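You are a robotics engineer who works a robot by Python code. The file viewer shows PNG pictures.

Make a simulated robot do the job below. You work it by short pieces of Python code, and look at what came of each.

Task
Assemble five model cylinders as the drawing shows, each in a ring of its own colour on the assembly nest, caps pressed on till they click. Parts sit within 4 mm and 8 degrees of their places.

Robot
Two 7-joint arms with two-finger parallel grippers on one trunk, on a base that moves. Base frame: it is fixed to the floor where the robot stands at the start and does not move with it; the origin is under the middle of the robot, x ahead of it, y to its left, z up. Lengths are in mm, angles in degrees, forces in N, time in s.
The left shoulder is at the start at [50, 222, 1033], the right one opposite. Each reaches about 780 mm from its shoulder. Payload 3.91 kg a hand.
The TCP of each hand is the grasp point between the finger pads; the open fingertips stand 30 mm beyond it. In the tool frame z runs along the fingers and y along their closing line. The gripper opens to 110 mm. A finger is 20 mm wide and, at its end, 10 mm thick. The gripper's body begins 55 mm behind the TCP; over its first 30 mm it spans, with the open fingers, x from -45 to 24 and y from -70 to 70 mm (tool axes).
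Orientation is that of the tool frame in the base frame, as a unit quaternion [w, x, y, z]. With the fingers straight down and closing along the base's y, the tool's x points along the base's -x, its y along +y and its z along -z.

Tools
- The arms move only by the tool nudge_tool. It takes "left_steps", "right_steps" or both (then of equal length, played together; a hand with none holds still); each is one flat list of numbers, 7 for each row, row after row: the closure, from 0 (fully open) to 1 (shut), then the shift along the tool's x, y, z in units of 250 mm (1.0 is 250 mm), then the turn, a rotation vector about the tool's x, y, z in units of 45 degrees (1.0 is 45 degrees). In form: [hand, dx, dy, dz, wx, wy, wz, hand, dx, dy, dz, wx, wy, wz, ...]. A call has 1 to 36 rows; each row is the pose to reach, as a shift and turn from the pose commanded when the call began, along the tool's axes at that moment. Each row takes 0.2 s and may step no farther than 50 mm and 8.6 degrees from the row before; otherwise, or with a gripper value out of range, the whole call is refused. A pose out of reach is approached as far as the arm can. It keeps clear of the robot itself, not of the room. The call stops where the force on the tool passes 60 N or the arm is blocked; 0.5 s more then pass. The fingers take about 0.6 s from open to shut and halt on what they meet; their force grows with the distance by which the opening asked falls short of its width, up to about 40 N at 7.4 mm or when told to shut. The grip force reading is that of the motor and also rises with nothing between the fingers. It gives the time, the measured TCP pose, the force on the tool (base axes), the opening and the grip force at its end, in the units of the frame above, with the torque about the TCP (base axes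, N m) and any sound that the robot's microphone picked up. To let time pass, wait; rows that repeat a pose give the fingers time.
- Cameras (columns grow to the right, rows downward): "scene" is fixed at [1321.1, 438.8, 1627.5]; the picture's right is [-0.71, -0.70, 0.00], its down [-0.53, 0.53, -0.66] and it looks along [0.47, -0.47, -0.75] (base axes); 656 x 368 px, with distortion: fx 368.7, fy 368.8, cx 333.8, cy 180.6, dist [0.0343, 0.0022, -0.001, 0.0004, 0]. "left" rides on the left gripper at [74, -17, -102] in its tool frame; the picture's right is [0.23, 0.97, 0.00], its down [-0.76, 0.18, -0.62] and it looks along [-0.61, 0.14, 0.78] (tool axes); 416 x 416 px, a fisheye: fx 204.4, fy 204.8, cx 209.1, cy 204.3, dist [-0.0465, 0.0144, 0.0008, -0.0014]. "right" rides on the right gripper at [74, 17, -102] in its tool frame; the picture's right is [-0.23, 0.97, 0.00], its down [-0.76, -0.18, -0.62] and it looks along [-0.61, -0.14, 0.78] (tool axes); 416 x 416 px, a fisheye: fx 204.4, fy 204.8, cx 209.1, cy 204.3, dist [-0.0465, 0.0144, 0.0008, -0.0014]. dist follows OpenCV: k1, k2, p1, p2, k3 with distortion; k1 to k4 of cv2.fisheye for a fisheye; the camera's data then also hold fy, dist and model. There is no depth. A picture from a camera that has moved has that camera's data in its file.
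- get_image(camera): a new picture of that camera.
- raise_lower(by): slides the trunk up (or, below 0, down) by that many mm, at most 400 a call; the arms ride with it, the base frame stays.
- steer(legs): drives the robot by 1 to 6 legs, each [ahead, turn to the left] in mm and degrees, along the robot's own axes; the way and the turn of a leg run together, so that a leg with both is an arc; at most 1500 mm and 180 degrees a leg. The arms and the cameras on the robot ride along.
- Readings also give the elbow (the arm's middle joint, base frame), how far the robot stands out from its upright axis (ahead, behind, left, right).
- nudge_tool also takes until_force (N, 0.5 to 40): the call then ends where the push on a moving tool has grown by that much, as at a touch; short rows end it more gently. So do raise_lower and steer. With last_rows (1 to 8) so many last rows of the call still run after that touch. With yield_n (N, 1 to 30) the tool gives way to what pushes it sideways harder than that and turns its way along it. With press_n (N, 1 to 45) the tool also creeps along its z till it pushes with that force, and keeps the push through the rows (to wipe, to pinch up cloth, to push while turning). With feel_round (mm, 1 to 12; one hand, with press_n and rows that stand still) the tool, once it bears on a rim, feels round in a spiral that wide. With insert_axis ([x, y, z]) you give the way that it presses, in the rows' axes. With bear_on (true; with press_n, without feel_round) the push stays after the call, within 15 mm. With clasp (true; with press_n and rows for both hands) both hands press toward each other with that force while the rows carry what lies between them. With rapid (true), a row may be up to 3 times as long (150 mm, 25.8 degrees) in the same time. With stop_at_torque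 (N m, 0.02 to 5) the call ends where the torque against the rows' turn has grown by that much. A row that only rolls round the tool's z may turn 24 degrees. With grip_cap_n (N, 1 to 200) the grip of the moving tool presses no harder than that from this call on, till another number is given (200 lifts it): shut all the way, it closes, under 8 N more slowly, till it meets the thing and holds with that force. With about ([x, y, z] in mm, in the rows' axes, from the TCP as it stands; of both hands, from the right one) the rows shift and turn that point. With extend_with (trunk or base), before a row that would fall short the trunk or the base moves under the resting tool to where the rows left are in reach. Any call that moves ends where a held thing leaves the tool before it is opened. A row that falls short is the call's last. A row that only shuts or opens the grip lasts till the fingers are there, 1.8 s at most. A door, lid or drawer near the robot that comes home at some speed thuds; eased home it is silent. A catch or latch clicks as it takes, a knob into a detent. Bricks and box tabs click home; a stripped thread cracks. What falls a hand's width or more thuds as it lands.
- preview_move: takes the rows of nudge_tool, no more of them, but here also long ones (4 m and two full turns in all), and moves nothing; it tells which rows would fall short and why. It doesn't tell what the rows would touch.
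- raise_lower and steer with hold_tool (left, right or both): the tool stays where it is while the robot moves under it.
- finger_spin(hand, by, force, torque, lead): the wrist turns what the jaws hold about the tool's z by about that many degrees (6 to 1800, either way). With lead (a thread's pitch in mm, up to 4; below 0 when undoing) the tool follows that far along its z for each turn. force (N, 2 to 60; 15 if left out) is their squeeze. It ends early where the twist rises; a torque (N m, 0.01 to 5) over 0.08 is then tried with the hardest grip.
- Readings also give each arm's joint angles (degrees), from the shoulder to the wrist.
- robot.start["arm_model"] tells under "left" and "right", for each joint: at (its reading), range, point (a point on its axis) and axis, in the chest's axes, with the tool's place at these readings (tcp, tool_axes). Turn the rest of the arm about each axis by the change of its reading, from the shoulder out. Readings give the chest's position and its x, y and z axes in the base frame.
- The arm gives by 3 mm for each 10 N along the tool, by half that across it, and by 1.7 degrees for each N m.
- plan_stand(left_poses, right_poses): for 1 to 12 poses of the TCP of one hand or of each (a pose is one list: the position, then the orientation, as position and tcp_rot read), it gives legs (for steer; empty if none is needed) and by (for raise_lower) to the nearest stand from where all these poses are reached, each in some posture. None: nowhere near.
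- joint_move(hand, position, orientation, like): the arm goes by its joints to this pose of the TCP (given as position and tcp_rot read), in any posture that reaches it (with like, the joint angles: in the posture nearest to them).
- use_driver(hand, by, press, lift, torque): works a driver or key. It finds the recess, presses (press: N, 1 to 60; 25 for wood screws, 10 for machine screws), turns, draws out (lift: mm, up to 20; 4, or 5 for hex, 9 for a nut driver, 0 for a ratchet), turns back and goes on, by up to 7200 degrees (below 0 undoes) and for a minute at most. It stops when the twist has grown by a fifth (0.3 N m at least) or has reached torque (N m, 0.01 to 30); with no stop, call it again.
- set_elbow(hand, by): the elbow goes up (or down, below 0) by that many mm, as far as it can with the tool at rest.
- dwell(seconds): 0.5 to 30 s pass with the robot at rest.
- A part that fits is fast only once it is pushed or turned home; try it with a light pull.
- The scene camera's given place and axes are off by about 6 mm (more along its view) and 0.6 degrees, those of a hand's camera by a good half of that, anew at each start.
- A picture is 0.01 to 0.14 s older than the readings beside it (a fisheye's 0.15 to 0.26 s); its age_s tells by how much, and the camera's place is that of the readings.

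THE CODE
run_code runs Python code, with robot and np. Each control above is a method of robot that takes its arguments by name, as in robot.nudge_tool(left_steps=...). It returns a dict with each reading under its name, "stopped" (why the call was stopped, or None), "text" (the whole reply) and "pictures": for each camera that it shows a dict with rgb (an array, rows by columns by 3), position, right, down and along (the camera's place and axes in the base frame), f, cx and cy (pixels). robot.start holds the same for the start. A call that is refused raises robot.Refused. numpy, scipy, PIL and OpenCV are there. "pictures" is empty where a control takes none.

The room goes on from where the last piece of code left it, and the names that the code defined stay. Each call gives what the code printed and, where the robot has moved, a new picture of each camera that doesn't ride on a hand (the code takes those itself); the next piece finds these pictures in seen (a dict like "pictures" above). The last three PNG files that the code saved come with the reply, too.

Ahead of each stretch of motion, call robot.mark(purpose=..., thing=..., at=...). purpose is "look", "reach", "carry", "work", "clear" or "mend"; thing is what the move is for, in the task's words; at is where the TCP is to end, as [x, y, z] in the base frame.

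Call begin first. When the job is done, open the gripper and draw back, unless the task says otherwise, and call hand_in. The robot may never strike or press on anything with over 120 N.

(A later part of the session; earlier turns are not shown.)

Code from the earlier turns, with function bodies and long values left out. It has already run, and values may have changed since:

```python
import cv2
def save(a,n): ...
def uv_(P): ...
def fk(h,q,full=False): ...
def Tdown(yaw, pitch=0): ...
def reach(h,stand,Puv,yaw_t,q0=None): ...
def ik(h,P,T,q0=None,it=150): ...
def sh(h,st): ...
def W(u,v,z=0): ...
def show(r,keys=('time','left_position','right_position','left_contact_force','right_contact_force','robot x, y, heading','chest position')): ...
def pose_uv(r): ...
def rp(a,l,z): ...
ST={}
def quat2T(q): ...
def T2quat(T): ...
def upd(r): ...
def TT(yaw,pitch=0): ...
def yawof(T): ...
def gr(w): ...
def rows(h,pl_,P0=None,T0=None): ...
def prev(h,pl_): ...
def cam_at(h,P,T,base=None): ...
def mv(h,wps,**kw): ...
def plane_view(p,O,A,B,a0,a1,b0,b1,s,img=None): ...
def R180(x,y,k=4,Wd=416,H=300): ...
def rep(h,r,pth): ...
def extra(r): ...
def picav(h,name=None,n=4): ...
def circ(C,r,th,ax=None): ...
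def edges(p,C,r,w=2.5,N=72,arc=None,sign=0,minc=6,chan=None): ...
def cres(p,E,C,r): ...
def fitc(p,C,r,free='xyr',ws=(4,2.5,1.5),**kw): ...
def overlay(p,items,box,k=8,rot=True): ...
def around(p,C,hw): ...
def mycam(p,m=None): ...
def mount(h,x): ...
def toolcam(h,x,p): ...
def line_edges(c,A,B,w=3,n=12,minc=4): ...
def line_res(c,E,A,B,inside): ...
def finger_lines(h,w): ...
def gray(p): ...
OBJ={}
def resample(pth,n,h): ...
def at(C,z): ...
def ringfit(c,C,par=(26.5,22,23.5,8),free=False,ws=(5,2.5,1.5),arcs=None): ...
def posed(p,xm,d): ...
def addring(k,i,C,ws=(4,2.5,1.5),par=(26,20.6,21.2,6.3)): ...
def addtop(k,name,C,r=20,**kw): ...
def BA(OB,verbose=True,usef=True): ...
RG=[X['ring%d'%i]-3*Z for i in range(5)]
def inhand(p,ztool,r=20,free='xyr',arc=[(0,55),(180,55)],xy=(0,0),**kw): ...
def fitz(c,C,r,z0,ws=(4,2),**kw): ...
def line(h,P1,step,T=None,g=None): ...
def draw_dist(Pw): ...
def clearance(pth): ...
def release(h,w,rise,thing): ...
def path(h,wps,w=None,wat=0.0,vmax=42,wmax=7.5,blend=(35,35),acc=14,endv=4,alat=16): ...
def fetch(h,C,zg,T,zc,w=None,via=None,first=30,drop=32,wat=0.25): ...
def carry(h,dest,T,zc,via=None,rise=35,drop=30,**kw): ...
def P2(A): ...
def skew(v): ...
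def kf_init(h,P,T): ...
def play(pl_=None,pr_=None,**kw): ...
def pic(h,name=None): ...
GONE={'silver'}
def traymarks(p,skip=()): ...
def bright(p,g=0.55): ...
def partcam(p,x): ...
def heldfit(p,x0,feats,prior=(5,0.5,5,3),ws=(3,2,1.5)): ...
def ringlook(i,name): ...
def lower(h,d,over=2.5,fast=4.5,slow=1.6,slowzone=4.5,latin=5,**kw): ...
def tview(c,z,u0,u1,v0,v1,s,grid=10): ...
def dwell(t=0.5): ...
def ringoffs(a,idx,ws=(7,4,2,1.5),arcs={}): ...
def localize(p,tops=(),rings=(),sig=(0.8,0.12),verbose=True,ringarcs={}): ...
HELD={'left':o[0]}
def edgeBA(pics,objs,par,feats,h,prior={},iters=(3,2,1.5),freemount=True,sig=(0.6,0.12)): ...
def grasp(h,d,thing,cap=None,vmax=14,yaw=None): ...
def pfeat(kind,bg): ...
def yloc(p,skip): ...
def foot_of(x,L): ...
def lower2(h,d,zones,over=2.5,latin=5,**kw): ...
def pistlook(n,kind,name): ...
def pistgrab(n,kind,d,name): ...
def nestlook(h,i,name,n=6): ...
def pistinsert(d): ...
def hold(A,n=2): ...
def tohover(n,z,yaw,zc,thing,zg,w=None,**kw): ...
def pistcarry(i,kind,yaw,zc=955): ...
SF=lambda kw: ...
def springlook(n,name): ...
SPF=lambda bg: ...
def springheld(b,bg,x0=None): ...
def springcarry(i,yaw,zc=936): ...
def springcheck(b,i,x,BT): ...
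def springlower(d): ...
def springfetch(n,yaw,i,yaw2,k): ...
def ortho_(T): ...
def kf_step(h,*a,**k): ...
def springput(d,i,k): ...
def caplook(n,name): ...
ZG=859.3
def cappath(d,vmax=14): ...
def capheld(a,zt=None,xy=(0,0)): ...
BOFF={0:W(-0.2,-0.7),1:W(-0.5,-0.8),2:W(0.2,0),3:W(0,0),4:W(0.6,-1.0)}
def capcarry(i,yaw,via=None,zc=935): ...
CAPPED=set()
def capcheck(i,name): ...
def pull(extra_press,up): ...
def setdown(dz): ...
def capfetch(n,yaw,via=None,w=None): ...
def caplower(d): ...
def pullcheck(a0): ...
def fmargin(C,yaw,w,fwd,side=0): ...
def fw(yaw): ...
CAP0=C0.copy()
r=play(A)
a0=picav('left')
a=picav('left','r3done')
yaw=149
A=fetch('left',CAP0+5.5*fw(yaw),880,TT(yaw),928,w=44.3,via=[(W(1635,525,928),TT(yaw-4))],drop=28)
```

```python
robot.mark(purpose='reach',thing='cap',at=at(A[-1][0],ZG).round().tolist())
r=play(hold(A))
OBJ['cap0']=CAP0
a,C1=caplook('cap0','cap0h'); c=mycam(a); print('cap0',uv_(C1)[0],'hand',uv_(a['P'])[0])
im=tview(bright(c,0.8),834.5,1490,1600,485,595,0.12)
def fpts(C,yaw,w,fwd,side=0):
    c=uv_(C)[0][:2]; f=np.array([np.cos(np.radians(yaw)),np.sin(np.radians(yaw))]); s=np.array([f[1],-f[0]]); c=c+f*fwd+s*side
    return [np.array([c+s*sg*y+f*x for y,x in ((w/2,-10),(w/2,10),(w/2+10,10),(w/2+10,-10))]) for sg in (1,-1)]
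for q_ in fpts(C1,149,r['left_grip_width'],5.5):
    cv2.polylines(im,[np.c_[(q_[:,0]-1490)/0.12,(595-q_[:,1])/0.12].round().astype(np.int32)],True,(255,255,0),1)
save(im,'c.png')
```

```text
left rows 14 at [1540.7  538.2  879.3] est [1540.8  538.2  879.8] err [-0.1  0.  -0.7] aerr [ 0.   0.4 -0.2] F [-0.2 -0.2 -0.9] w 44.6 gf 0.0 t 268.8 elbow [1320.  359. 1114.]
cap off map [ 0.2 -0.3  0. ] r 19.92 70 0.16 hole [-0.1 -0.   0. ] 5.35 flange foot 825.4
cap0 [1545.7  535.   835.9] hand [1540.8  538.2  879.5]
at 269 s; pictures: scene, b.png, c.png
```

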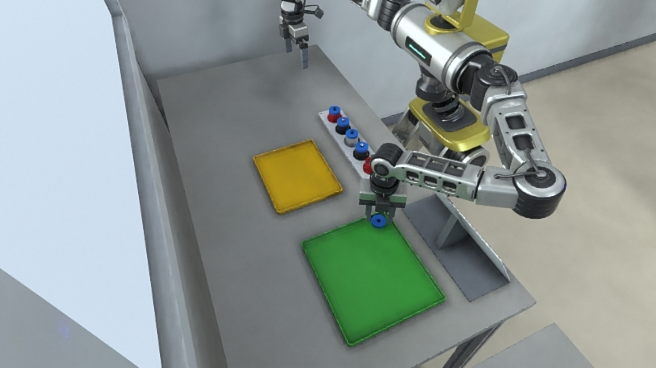

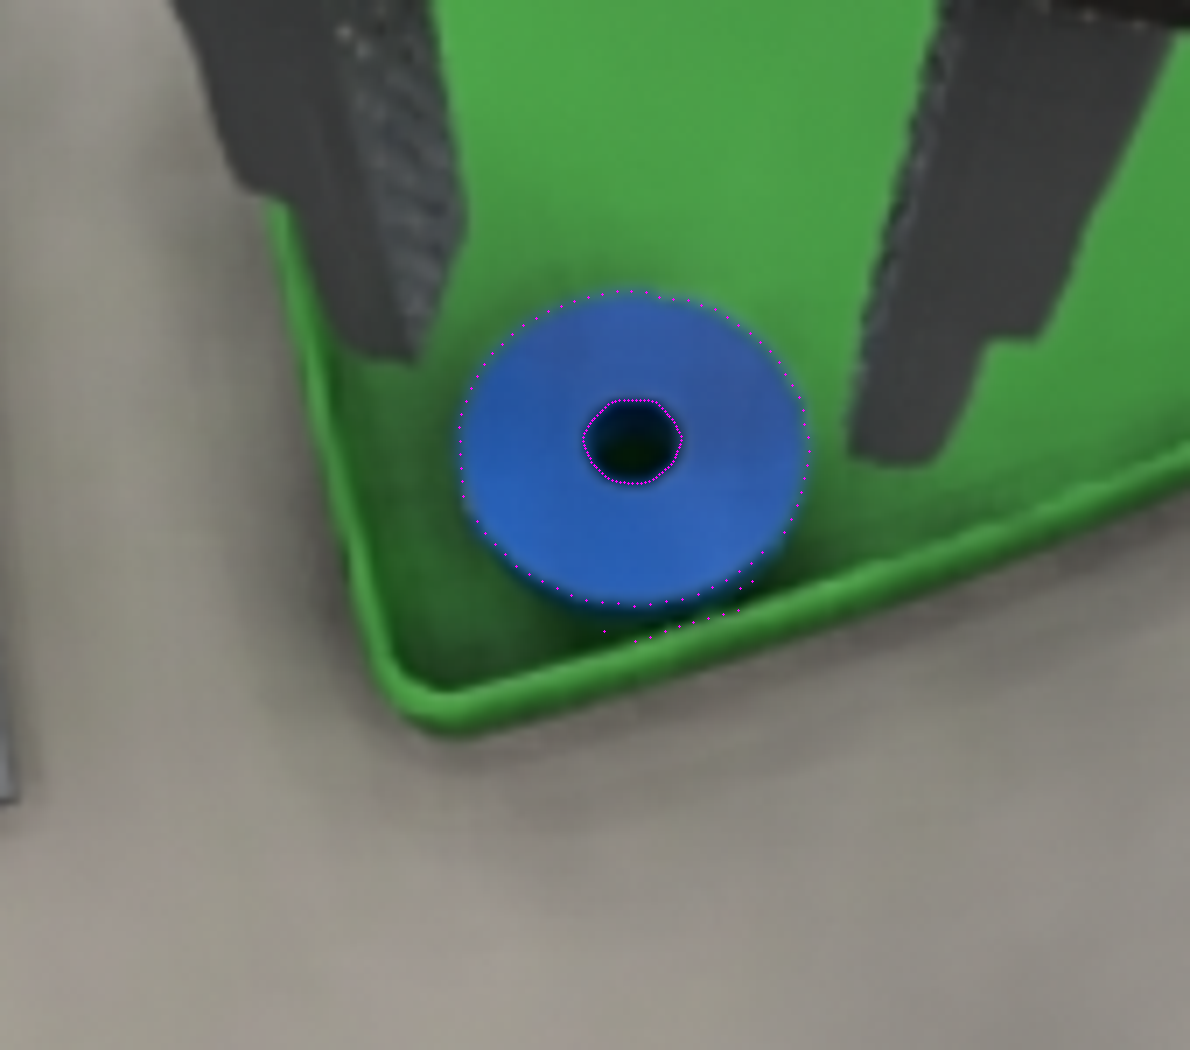

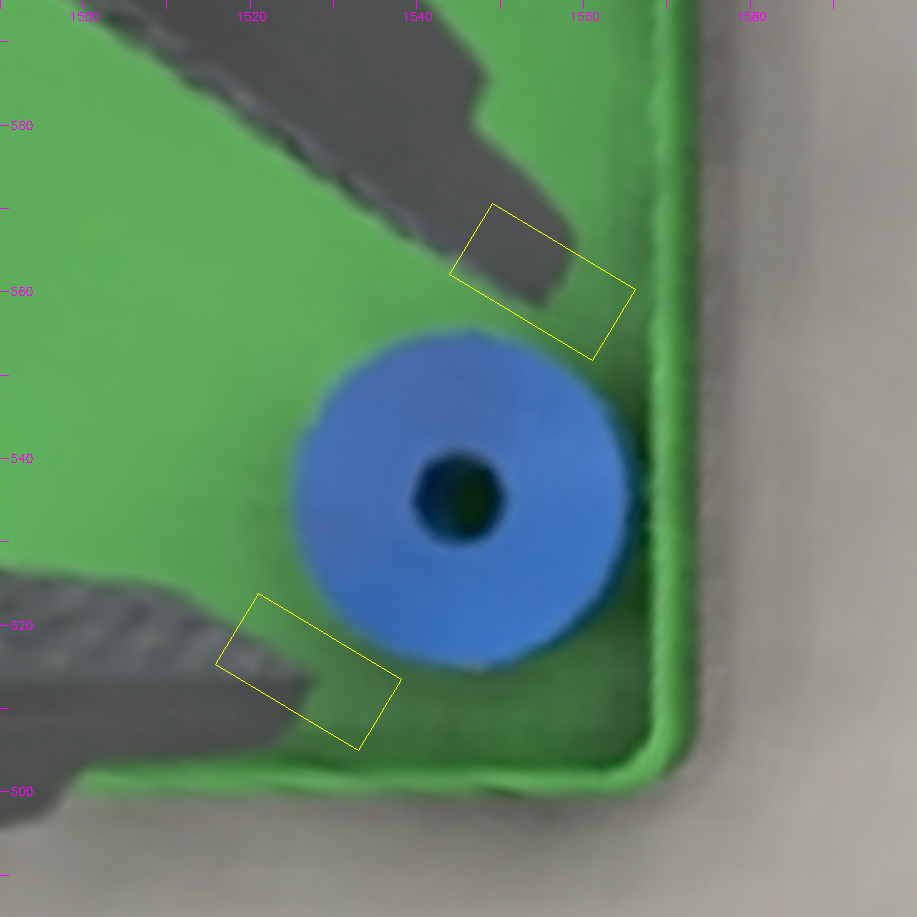

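```python
d=C1+5.0*fw(149)-a['P']; d[2]=ZG-ST['left']['P'][2]; print(uv_(d))
A=cappath(d,vmax=8); A+=[(A[-1][0],A[-1][1],1.0)]*2
r=play(A,until_force=8); print(r['stopped'])
a=picav('left','cap0b'); o,Es=capheld(a,xy=(5,0)); HELD['left']=o
save(overlay(a,Es,(130,90,300,230),5),'b.png')
```

```text
[[  0.6  -0.6 -20.5]]
left rows 5 at [1541.9  537.4  857.9] est [1541.5  537.6  859. ] err [ 0.4 -0.2 -1.4] aerr [ 0.1  0.3 -0.2] F [-1.2  0.2 -0.8] w 38.6 gf 40.0 t 270.7 elbow [1325.  358. 1107.]
None
cap in hand [ 5.48 -0.14 22.52] r 19.73 53 0.17 hole [ 5.38 -0.11] 5.42
at 271 s; pictures: scene, b.png
```

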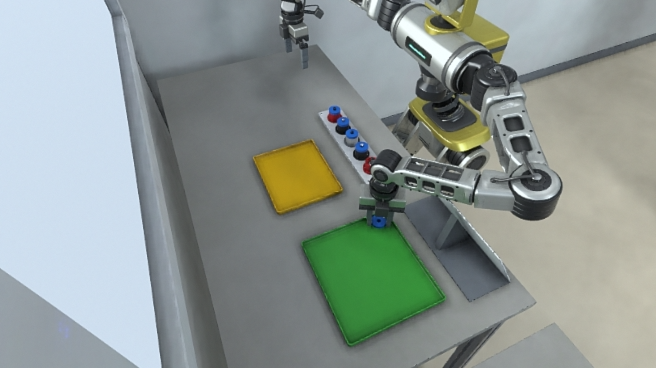

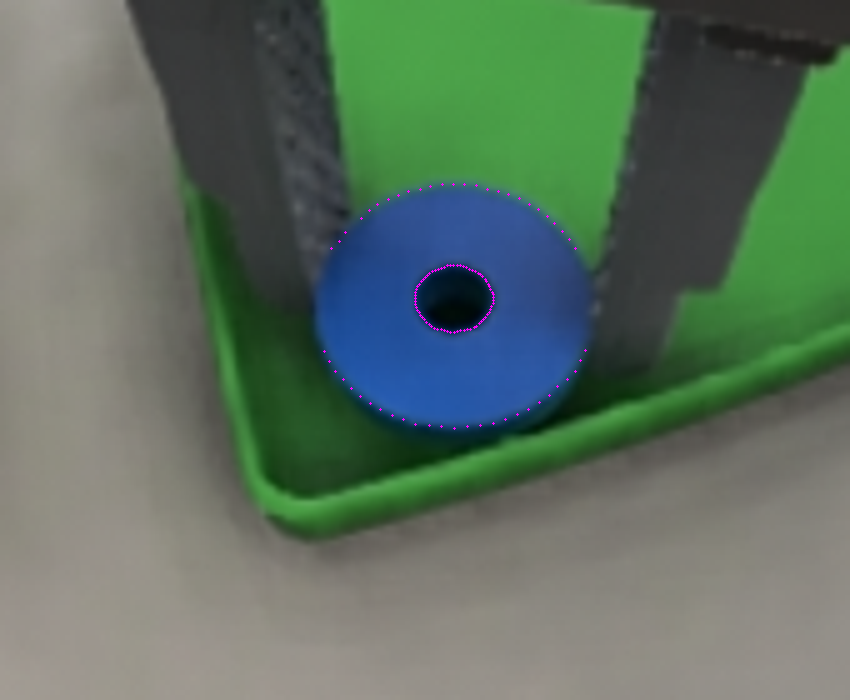

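```python
GONE.add('cap0')
capcarry(4,118)
d,BT=capcheck(4,'c4h')
```

```text
[32. 33. 31. 23. 14. 37. 50. 65. 78. 83.]
Traceback (most recent call last):
  File "code113", line 2, in <module>
    capcarry(4,118)
    ~~~~~~~~^^^^^^^
  File "code86", line 5, in capcarry
    A=carry('left',at(RG[i]+BOFF[i]-Th@np.r_[o[:2],0],880.3+7+11.8+o[2]),Th,zc,via=via,rise=40,drop=14); cl=clearance(A); print(cl); assert cl.min()>15
                                                                                                                                            ^^^^^^^^^^^
AssertionError
at 271 s; pictures: none, as the robot has not moved
```

```python
capcarry(4,118,via=[(W(1630,520,935),TT(138))])
d,BT=capcheck(4,'c4h')
```

```text
[32. 34. 33. 29. 24. 32. 53. 59. 70. 80. 83.]
left rows 13 at [1722.4  465.3  922.5] est [1721.4  465.3  921.8] err [1.2 0.  0.9] aerr [ 0.2  0.  -0.2] F [ 1.5 -0.3  0.8] w 38.6 gf 40.3 t 273.4 elbow [1432.  487. 1120.]
  loc 3 dP [-0.   0.6  0.6] dR [ 0.   -0.05  0.03] res [-0.2  0.   0.2 -0.  -0.1  0. ]
  cap 2 [-0.5  0.1] 67 0.17
  cap 3 [-0.4 -0.1] 54 0.16
  barrel 4 [ 0.7 -1.2] 27 0.2
cap in hand [ 5.49 -0.14 22.52] r 19.65 47 0.18 hole [ 5.36 -0.13] 5.33
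to go [ -0.5  -0.8 -28.1] by map [ -0.6  -0.6 -28.1]
at 273 s; pictures: scene, a.png
```

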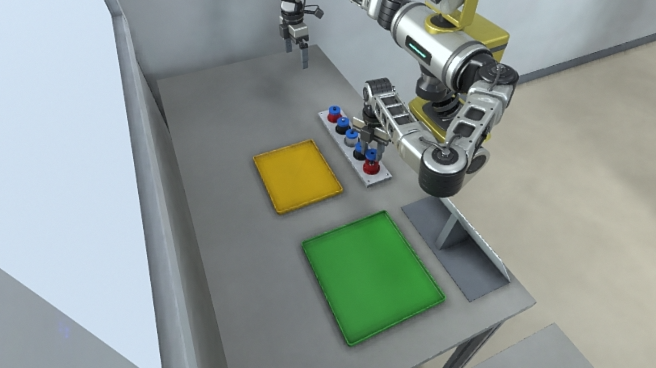

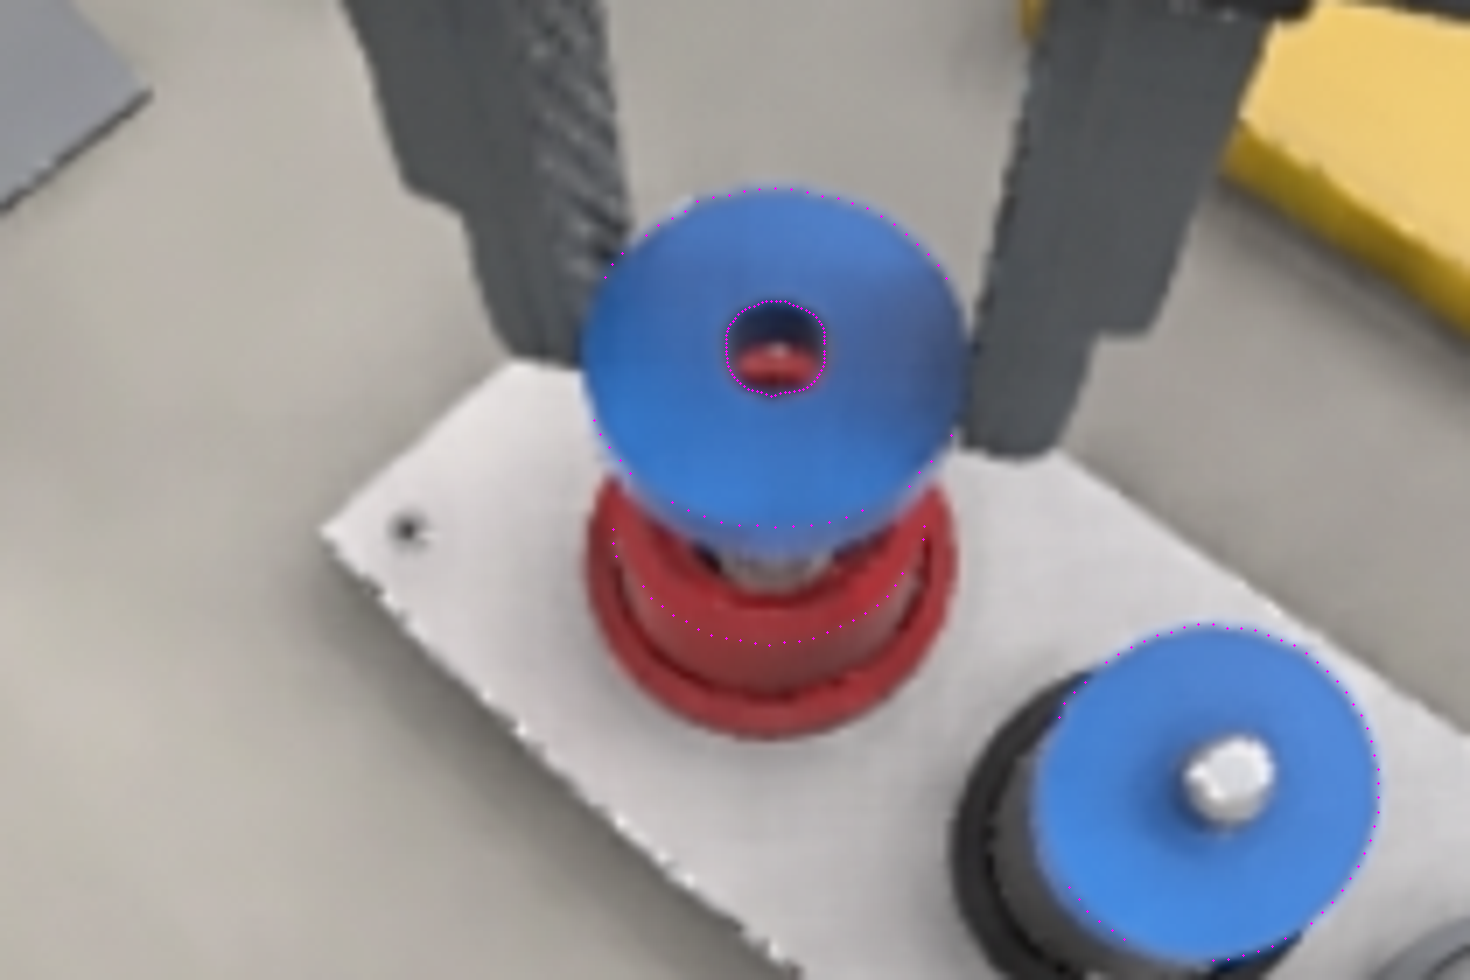

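```python
snap=caplower(d); print(snap)
a0=picav('left'); capheld(a0,HELD['left'][2],HELD['left'][:2]); save(overlay(bright(a0,0.8),[],(110,80,320,220),5),'a.png')
```

```text
left rows 14 at [1720.5  465.5  894.4] est [1720.8  464.6  894.4] err [-0.3  1.1  3.2] aerr [ 0.2  0.  -0. ] F [0.6 0.  0.8] w 38.6 gf 39.8 t 276.9 elbow [1435.  482. 1105.]
['heard: snap', "stopped in row 14 (left hand): the force on the tool changed by as much as was asked; the commanded pose now lies on the row's line, as far along as the tool got"]
went 28.1 seated at 28.1 cap top 871.9
True
cap in hand [ 5.55 -0.16 22.52] r 19.66 47 0.17 hole [5.71 0.02] 5.16
at 277 s; pictures: scene, a.png
```

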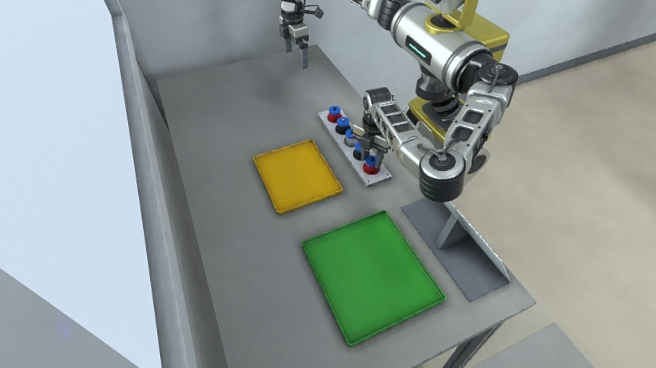

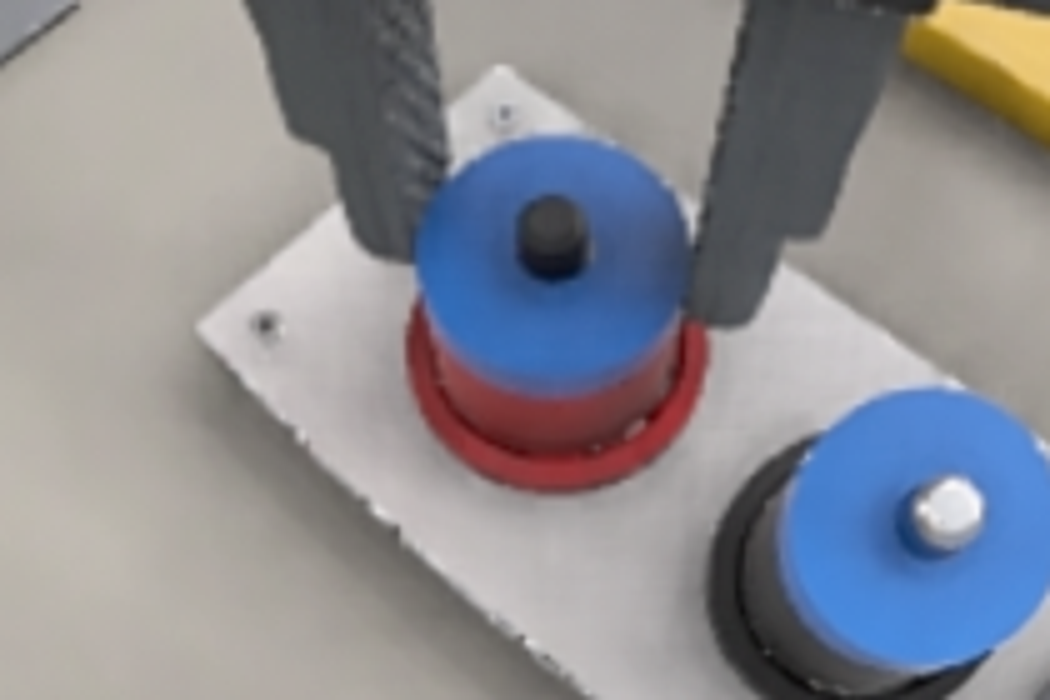

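```python
pullcheck(a0)
```

```text
left rows 7 at [1721.   465.4  898.5] est [1720.8  464.7  898.5] err [0.2 0.8 0. ] aerr [-0.  0. -0.] F [-0.   0.9 -1. ] w 38.6 gf 40.4 t 278.4 elbow [1432.  483. 1102.]
rose 4.1 [0.08, 0.04, -0.66]
cap in hand [ 5.52 -0.19 22.52] r 19.62 49 0.22 hole [ 5.73 -0.09] 5.16
at 278 s; pictures: scene, d.png
```

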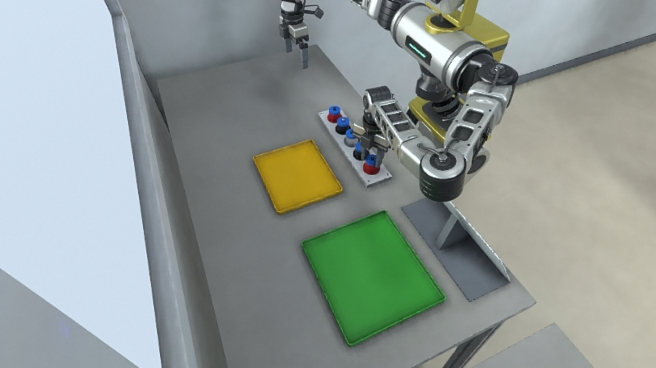

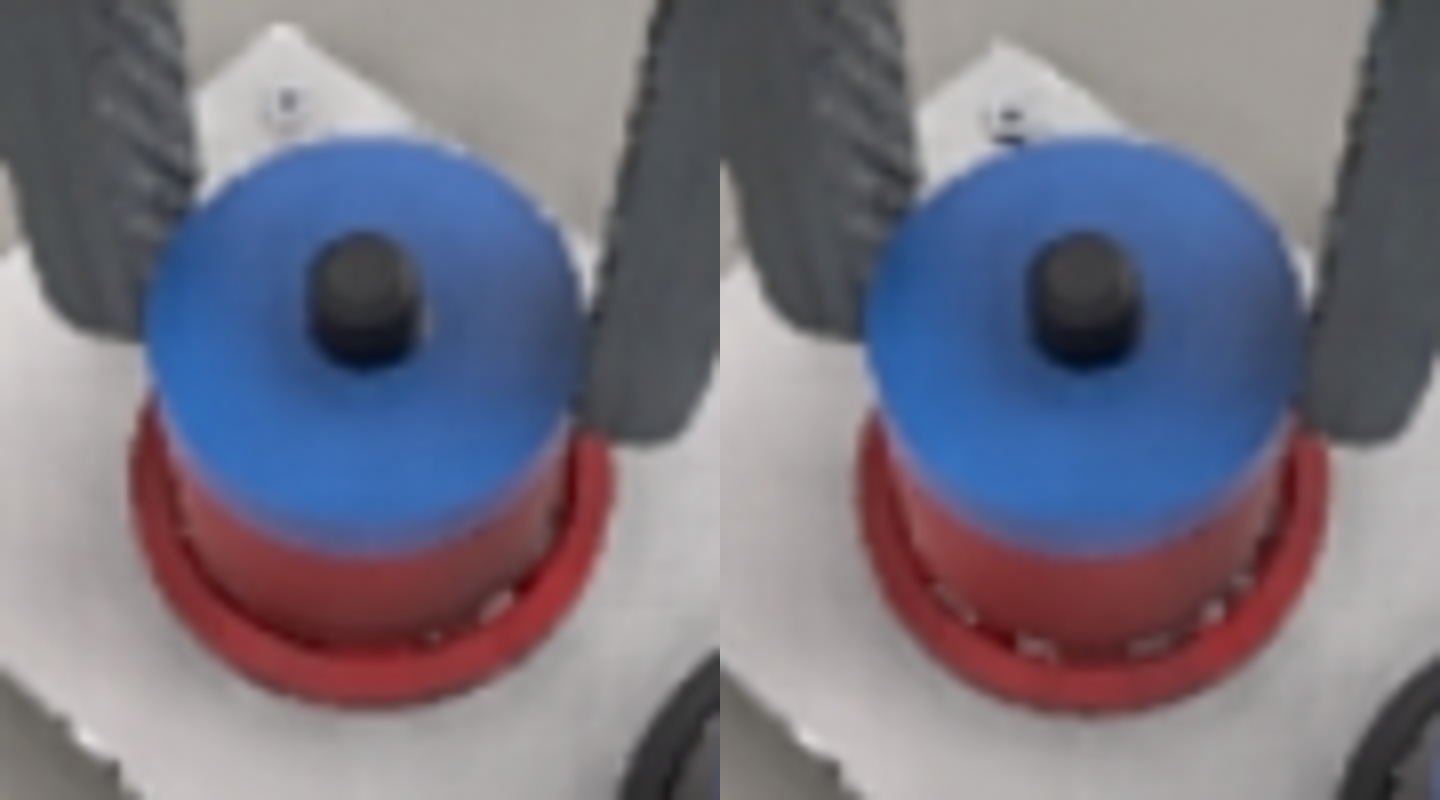

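```python
setdown(4.1); CAPPED.add(4)
P,T=ST['left']['P'],ST['left']['T']; ST['left']['g']=gr(54)
end=W(1745,505,1010)
B=path('left',[(at(P,945),T),(end,TT(100))],vmax=34,blend=(22,40))
B=[(p,t,gr(54) if p[2]<925 else 0.0) for p,t,g in B]
A=[(P,T,gr(54))]+B; print(clearance(A)); P2(A)
robot.mark(purpose='clear',thing='cylinder',at=end.round().tolist())
r=play(hold(A))
a=picav('left','final',n=6); localize(a,rings=[1,2,3,4],ringarcs={j:[1] for j in range(5)},sig=(0.7,0.12)); c=mycam(a); Es=[]
for j in range(5):
    C1,r1,E,e=fitc(c,at(RG[j]+BOFF[j],872.1),19.85,'xy',ws=(3,2,1.5)); print('cap',j,uv_(C1-RG[j])[0][:2],len(E),round(e,2)); Es.append(E)
save(overlay(bright(c,0.8),[],(120,150,400,330),5),'a.png')
b=picav('right','finalR'); save(overlay(bright(b,0.8),[],(0,100,220,330),5),'b.png')
```

```text
left rows 3 at [1719.6  464.3  895. ] est [1720.8  464.7  893.8] err [-1.3 -0.4  1.2] aerr [ 0.1  0.  -0. ] F [-0.4 -0.1  3.7] w 38.6 gf 39.9 t 279.2 elbow [1434.  484. 1100.]
[ 82.  81.  82.  91. 114. 125. 134. 139.]
[[1721, 465, 894], [1721, 465, 904], [1721, 465, 925], [1725, 471, 952], [1732, 484, 976], [1739, 494, 993], [1743, 502, 1004], [1745, 505, 1010]]
left rows 10 at [1745.1  505.6 1011. ] est [1745.   505.1 1010.3] err [0.1 0.6 1. ] aerr [ 0.1 -0.1  0.1] F [-0.6 -0.3 -0.1] w 109.8 gf 0.1 t 282.1 elbow [1459.  499. 1162.]
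  loc 4 dP [0.4 0.1 0.6] dR [-0.04 -0.1   0.03] res [-0.2  0.  -0.1  0.   0.4 -0.1 -0.1  0. ]
cap 0 [-2.  -0.2] 43 0.22
cap 1 [-1.9 -0.3] 56 0.19
cap 2 [-0.7  0.3] 67 0.2
cap 3 [-0.4 -0.1] 62 0.21
cap 4 [ 0.4 -0.6] 68 0.24
at 282 s; pictures: scene, a.png, b.png
```

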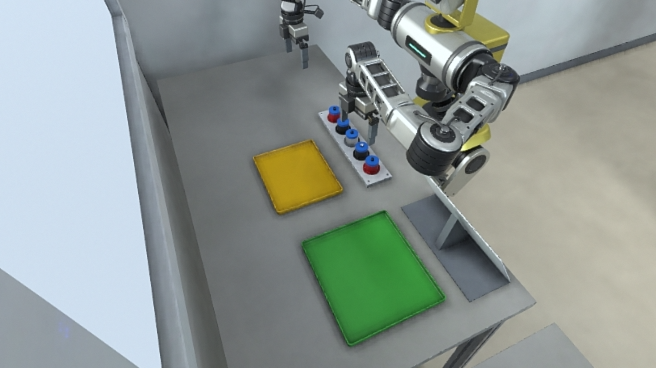

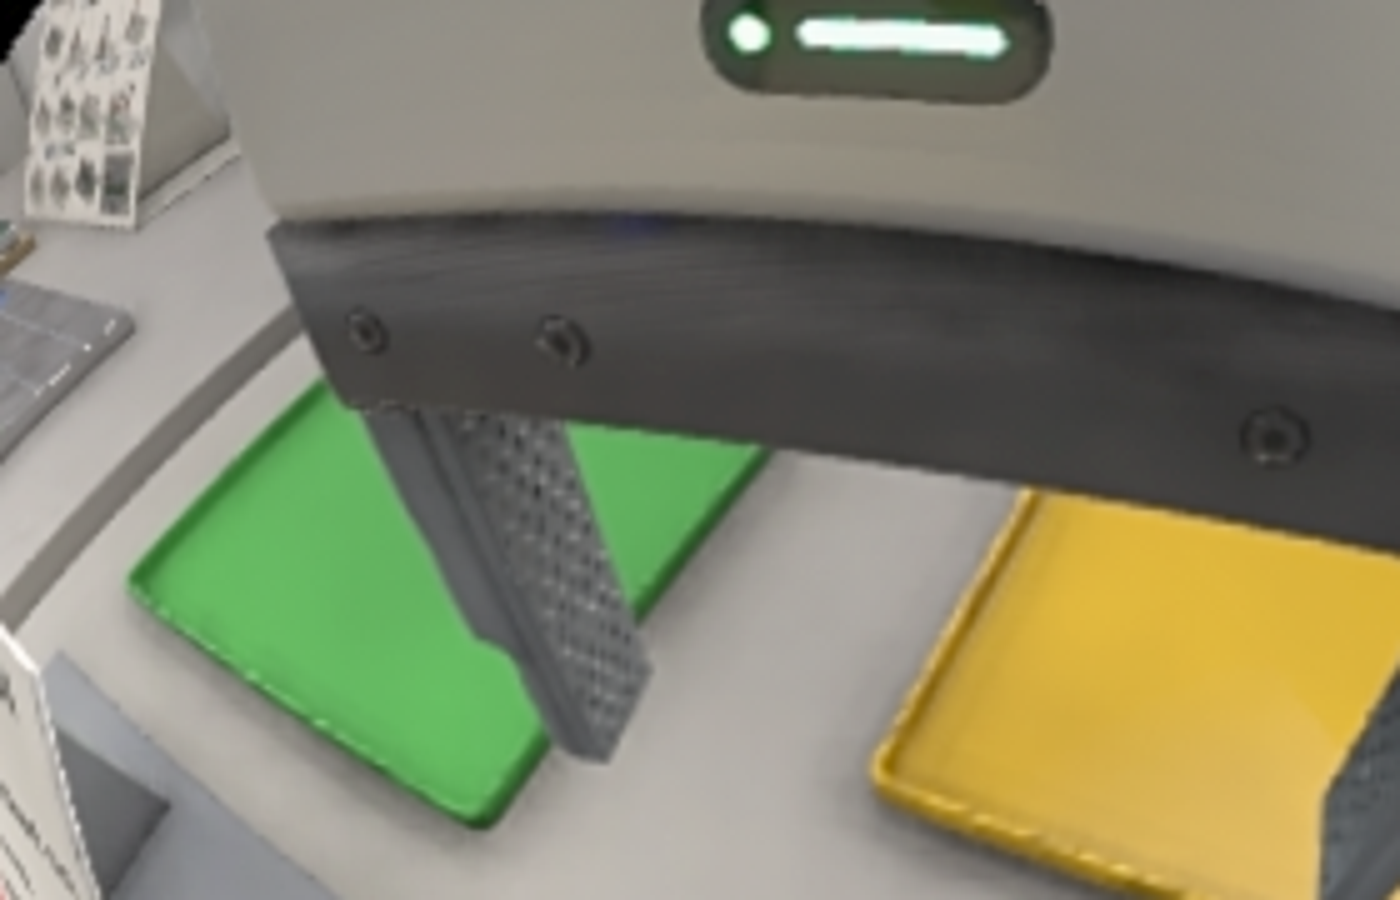

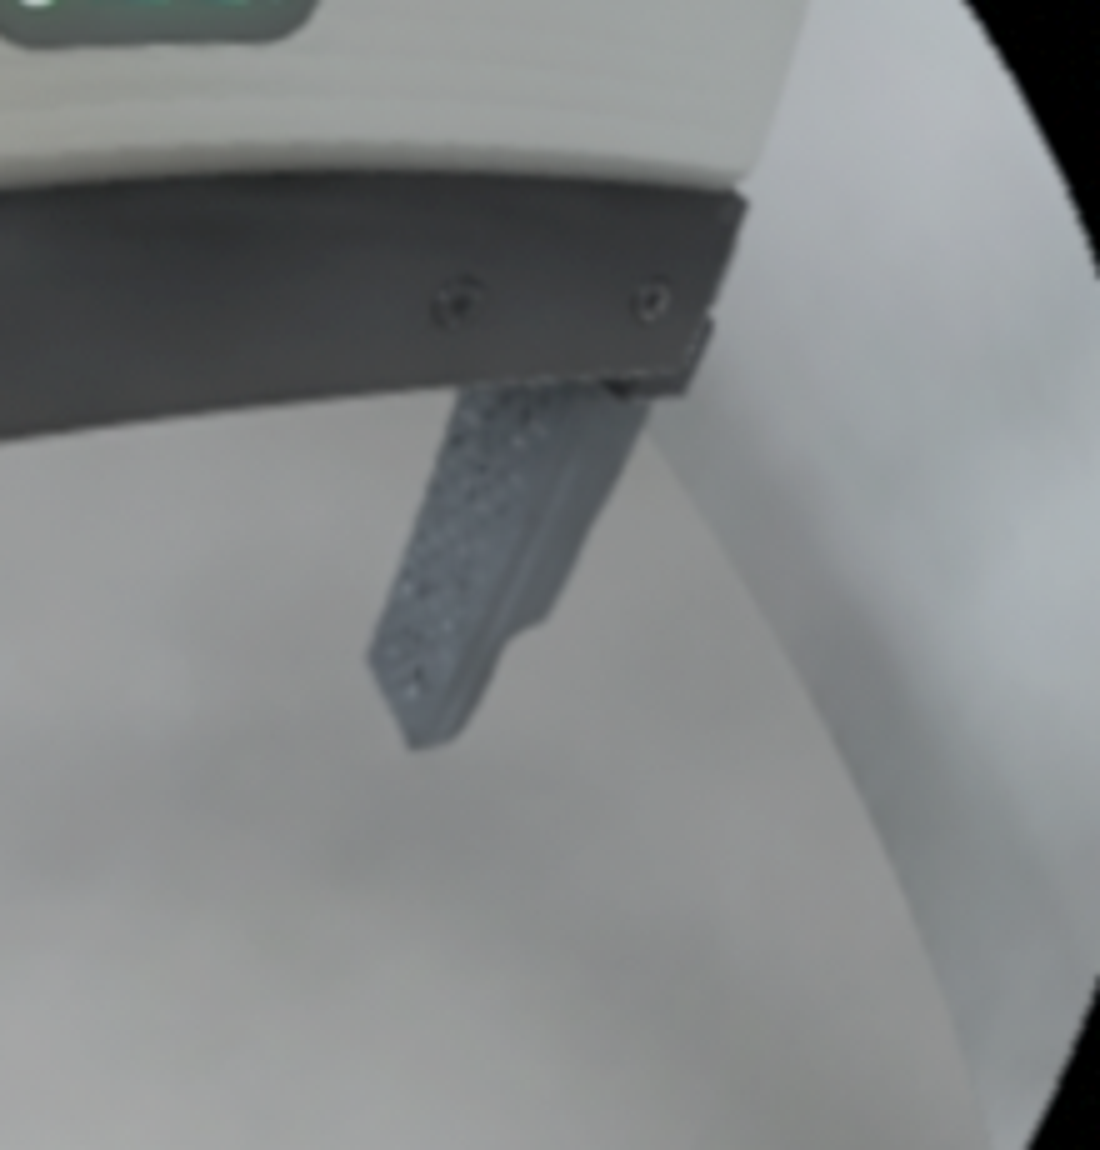

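```python
save(overlay(bright(c,0.8),[],(40,20,290,180),6),'a.png')
save(overlay(bright(b,0.8),[],(230,40,416,200),6),'b.png')
s=robot.get_image(camera='scene'); s=s['pictures']['scene'] if 'pictures' in s else s
save(cv2.resize(s['rgb'][90:200,300:410],None,fx=8,fy=8,interpolation=cv2.INTER_CUBIC),'c.png')
```

```text
at 282 s; pictures: a.png, b.png, c.png
```

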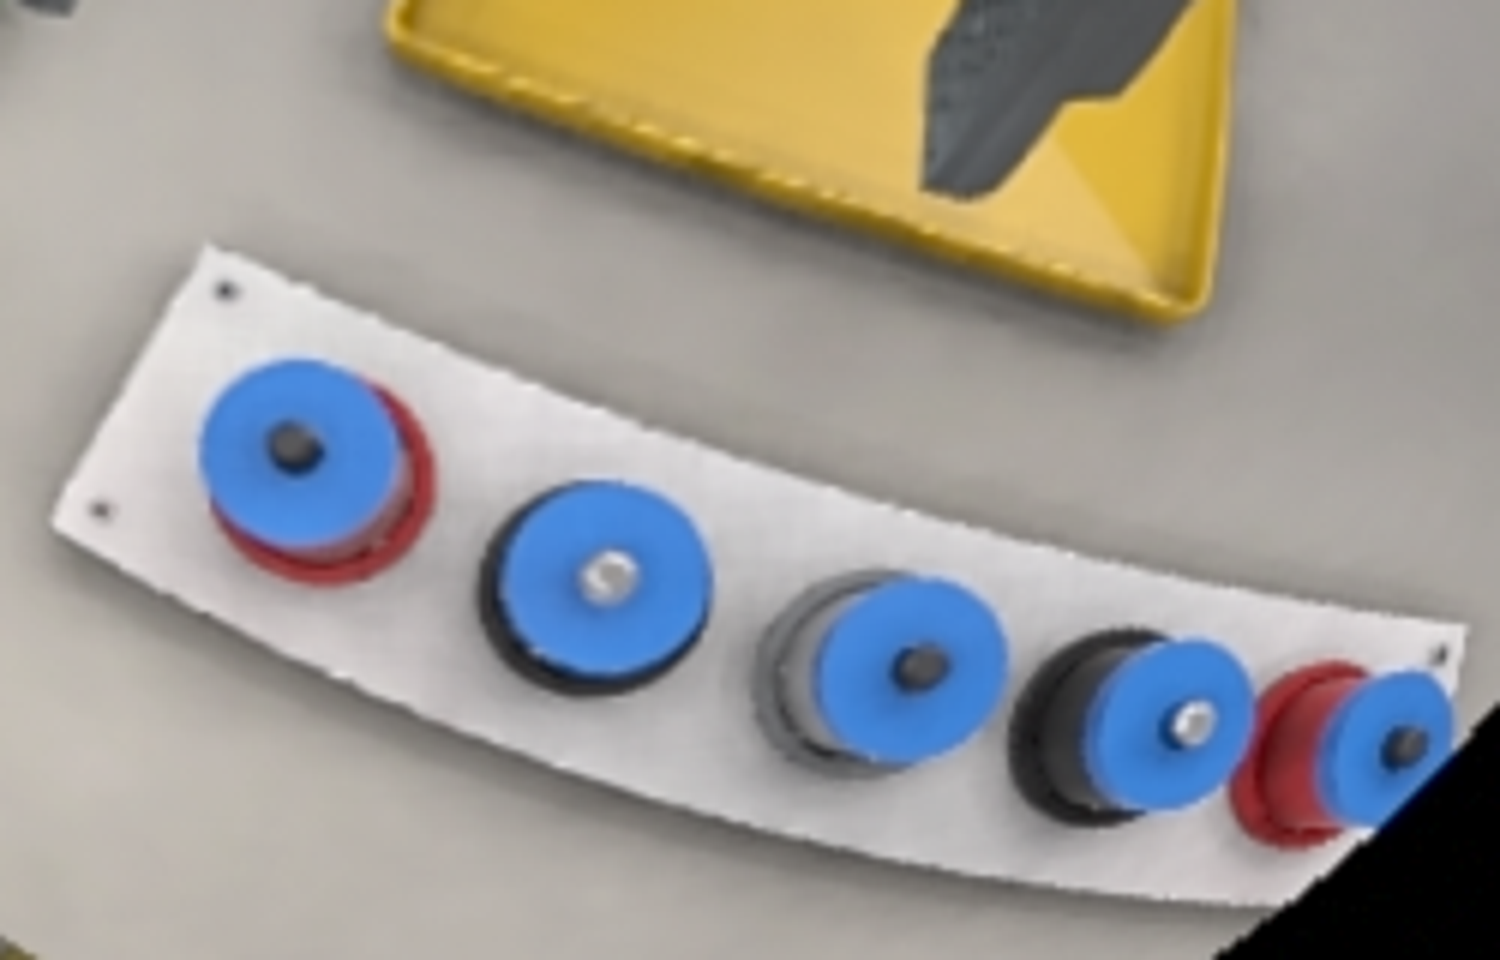

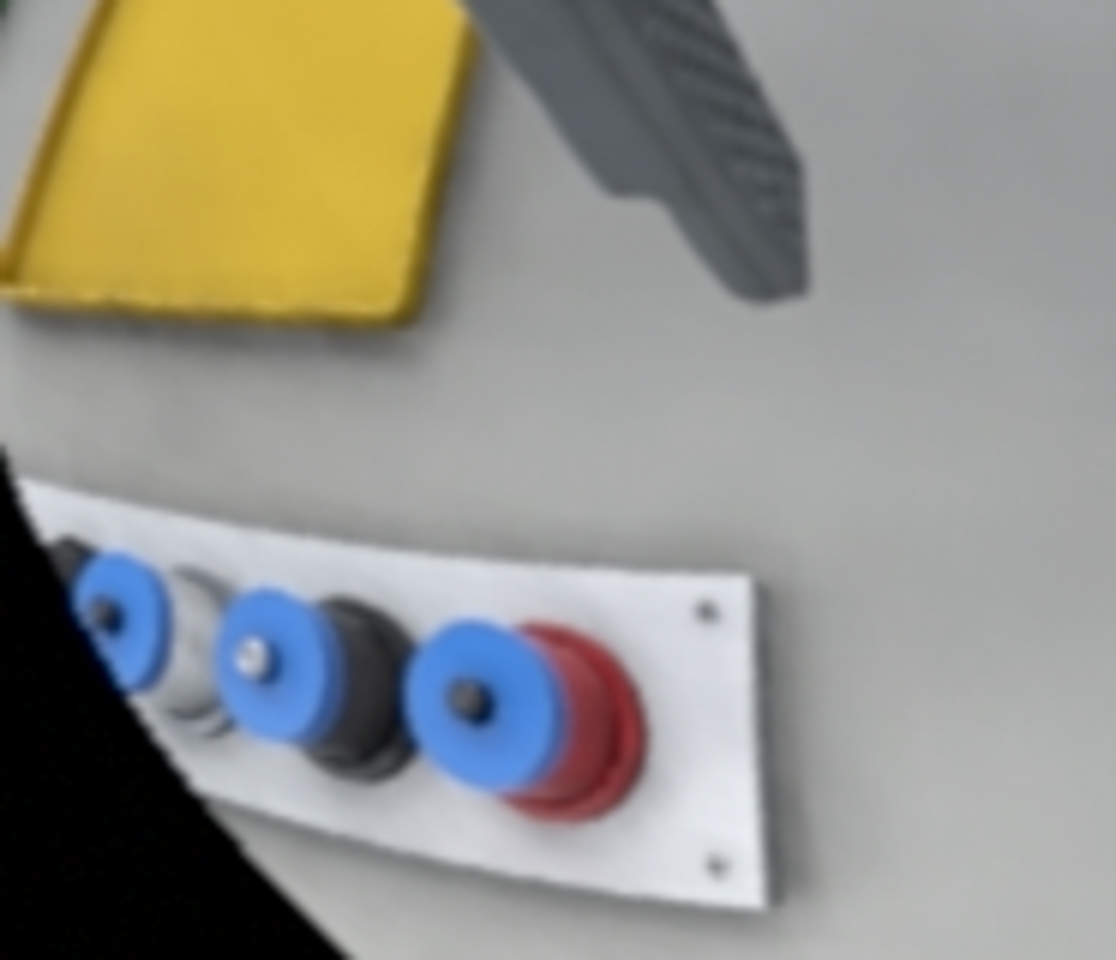

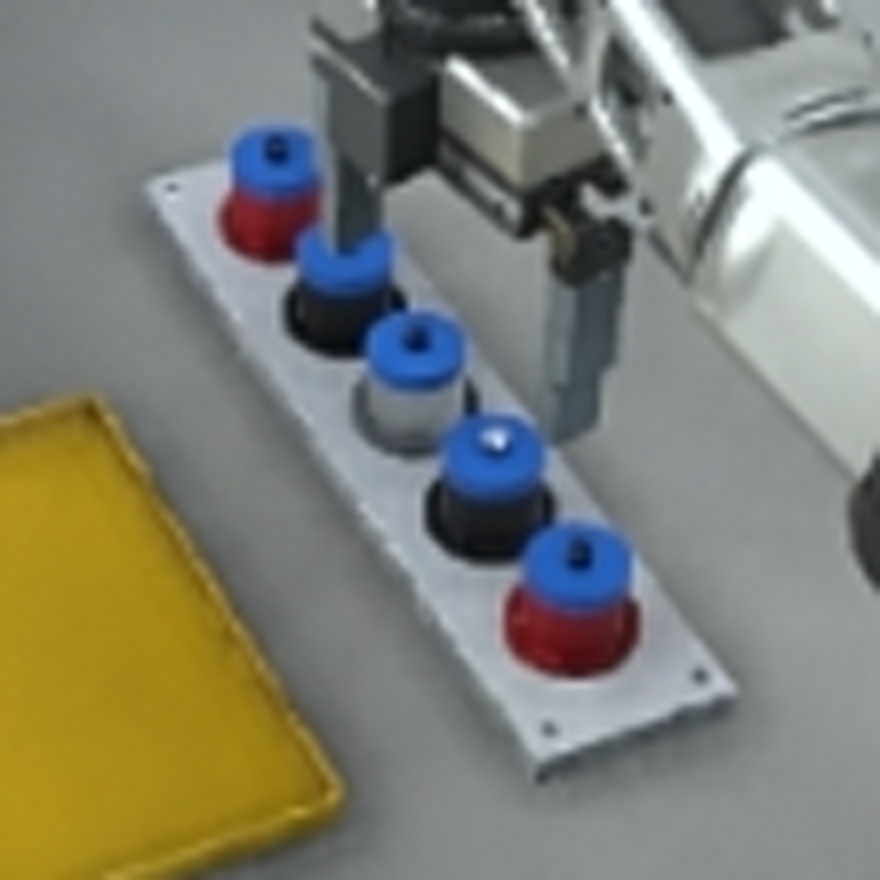

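Request:
hand_in()

```text
Handed in.
```

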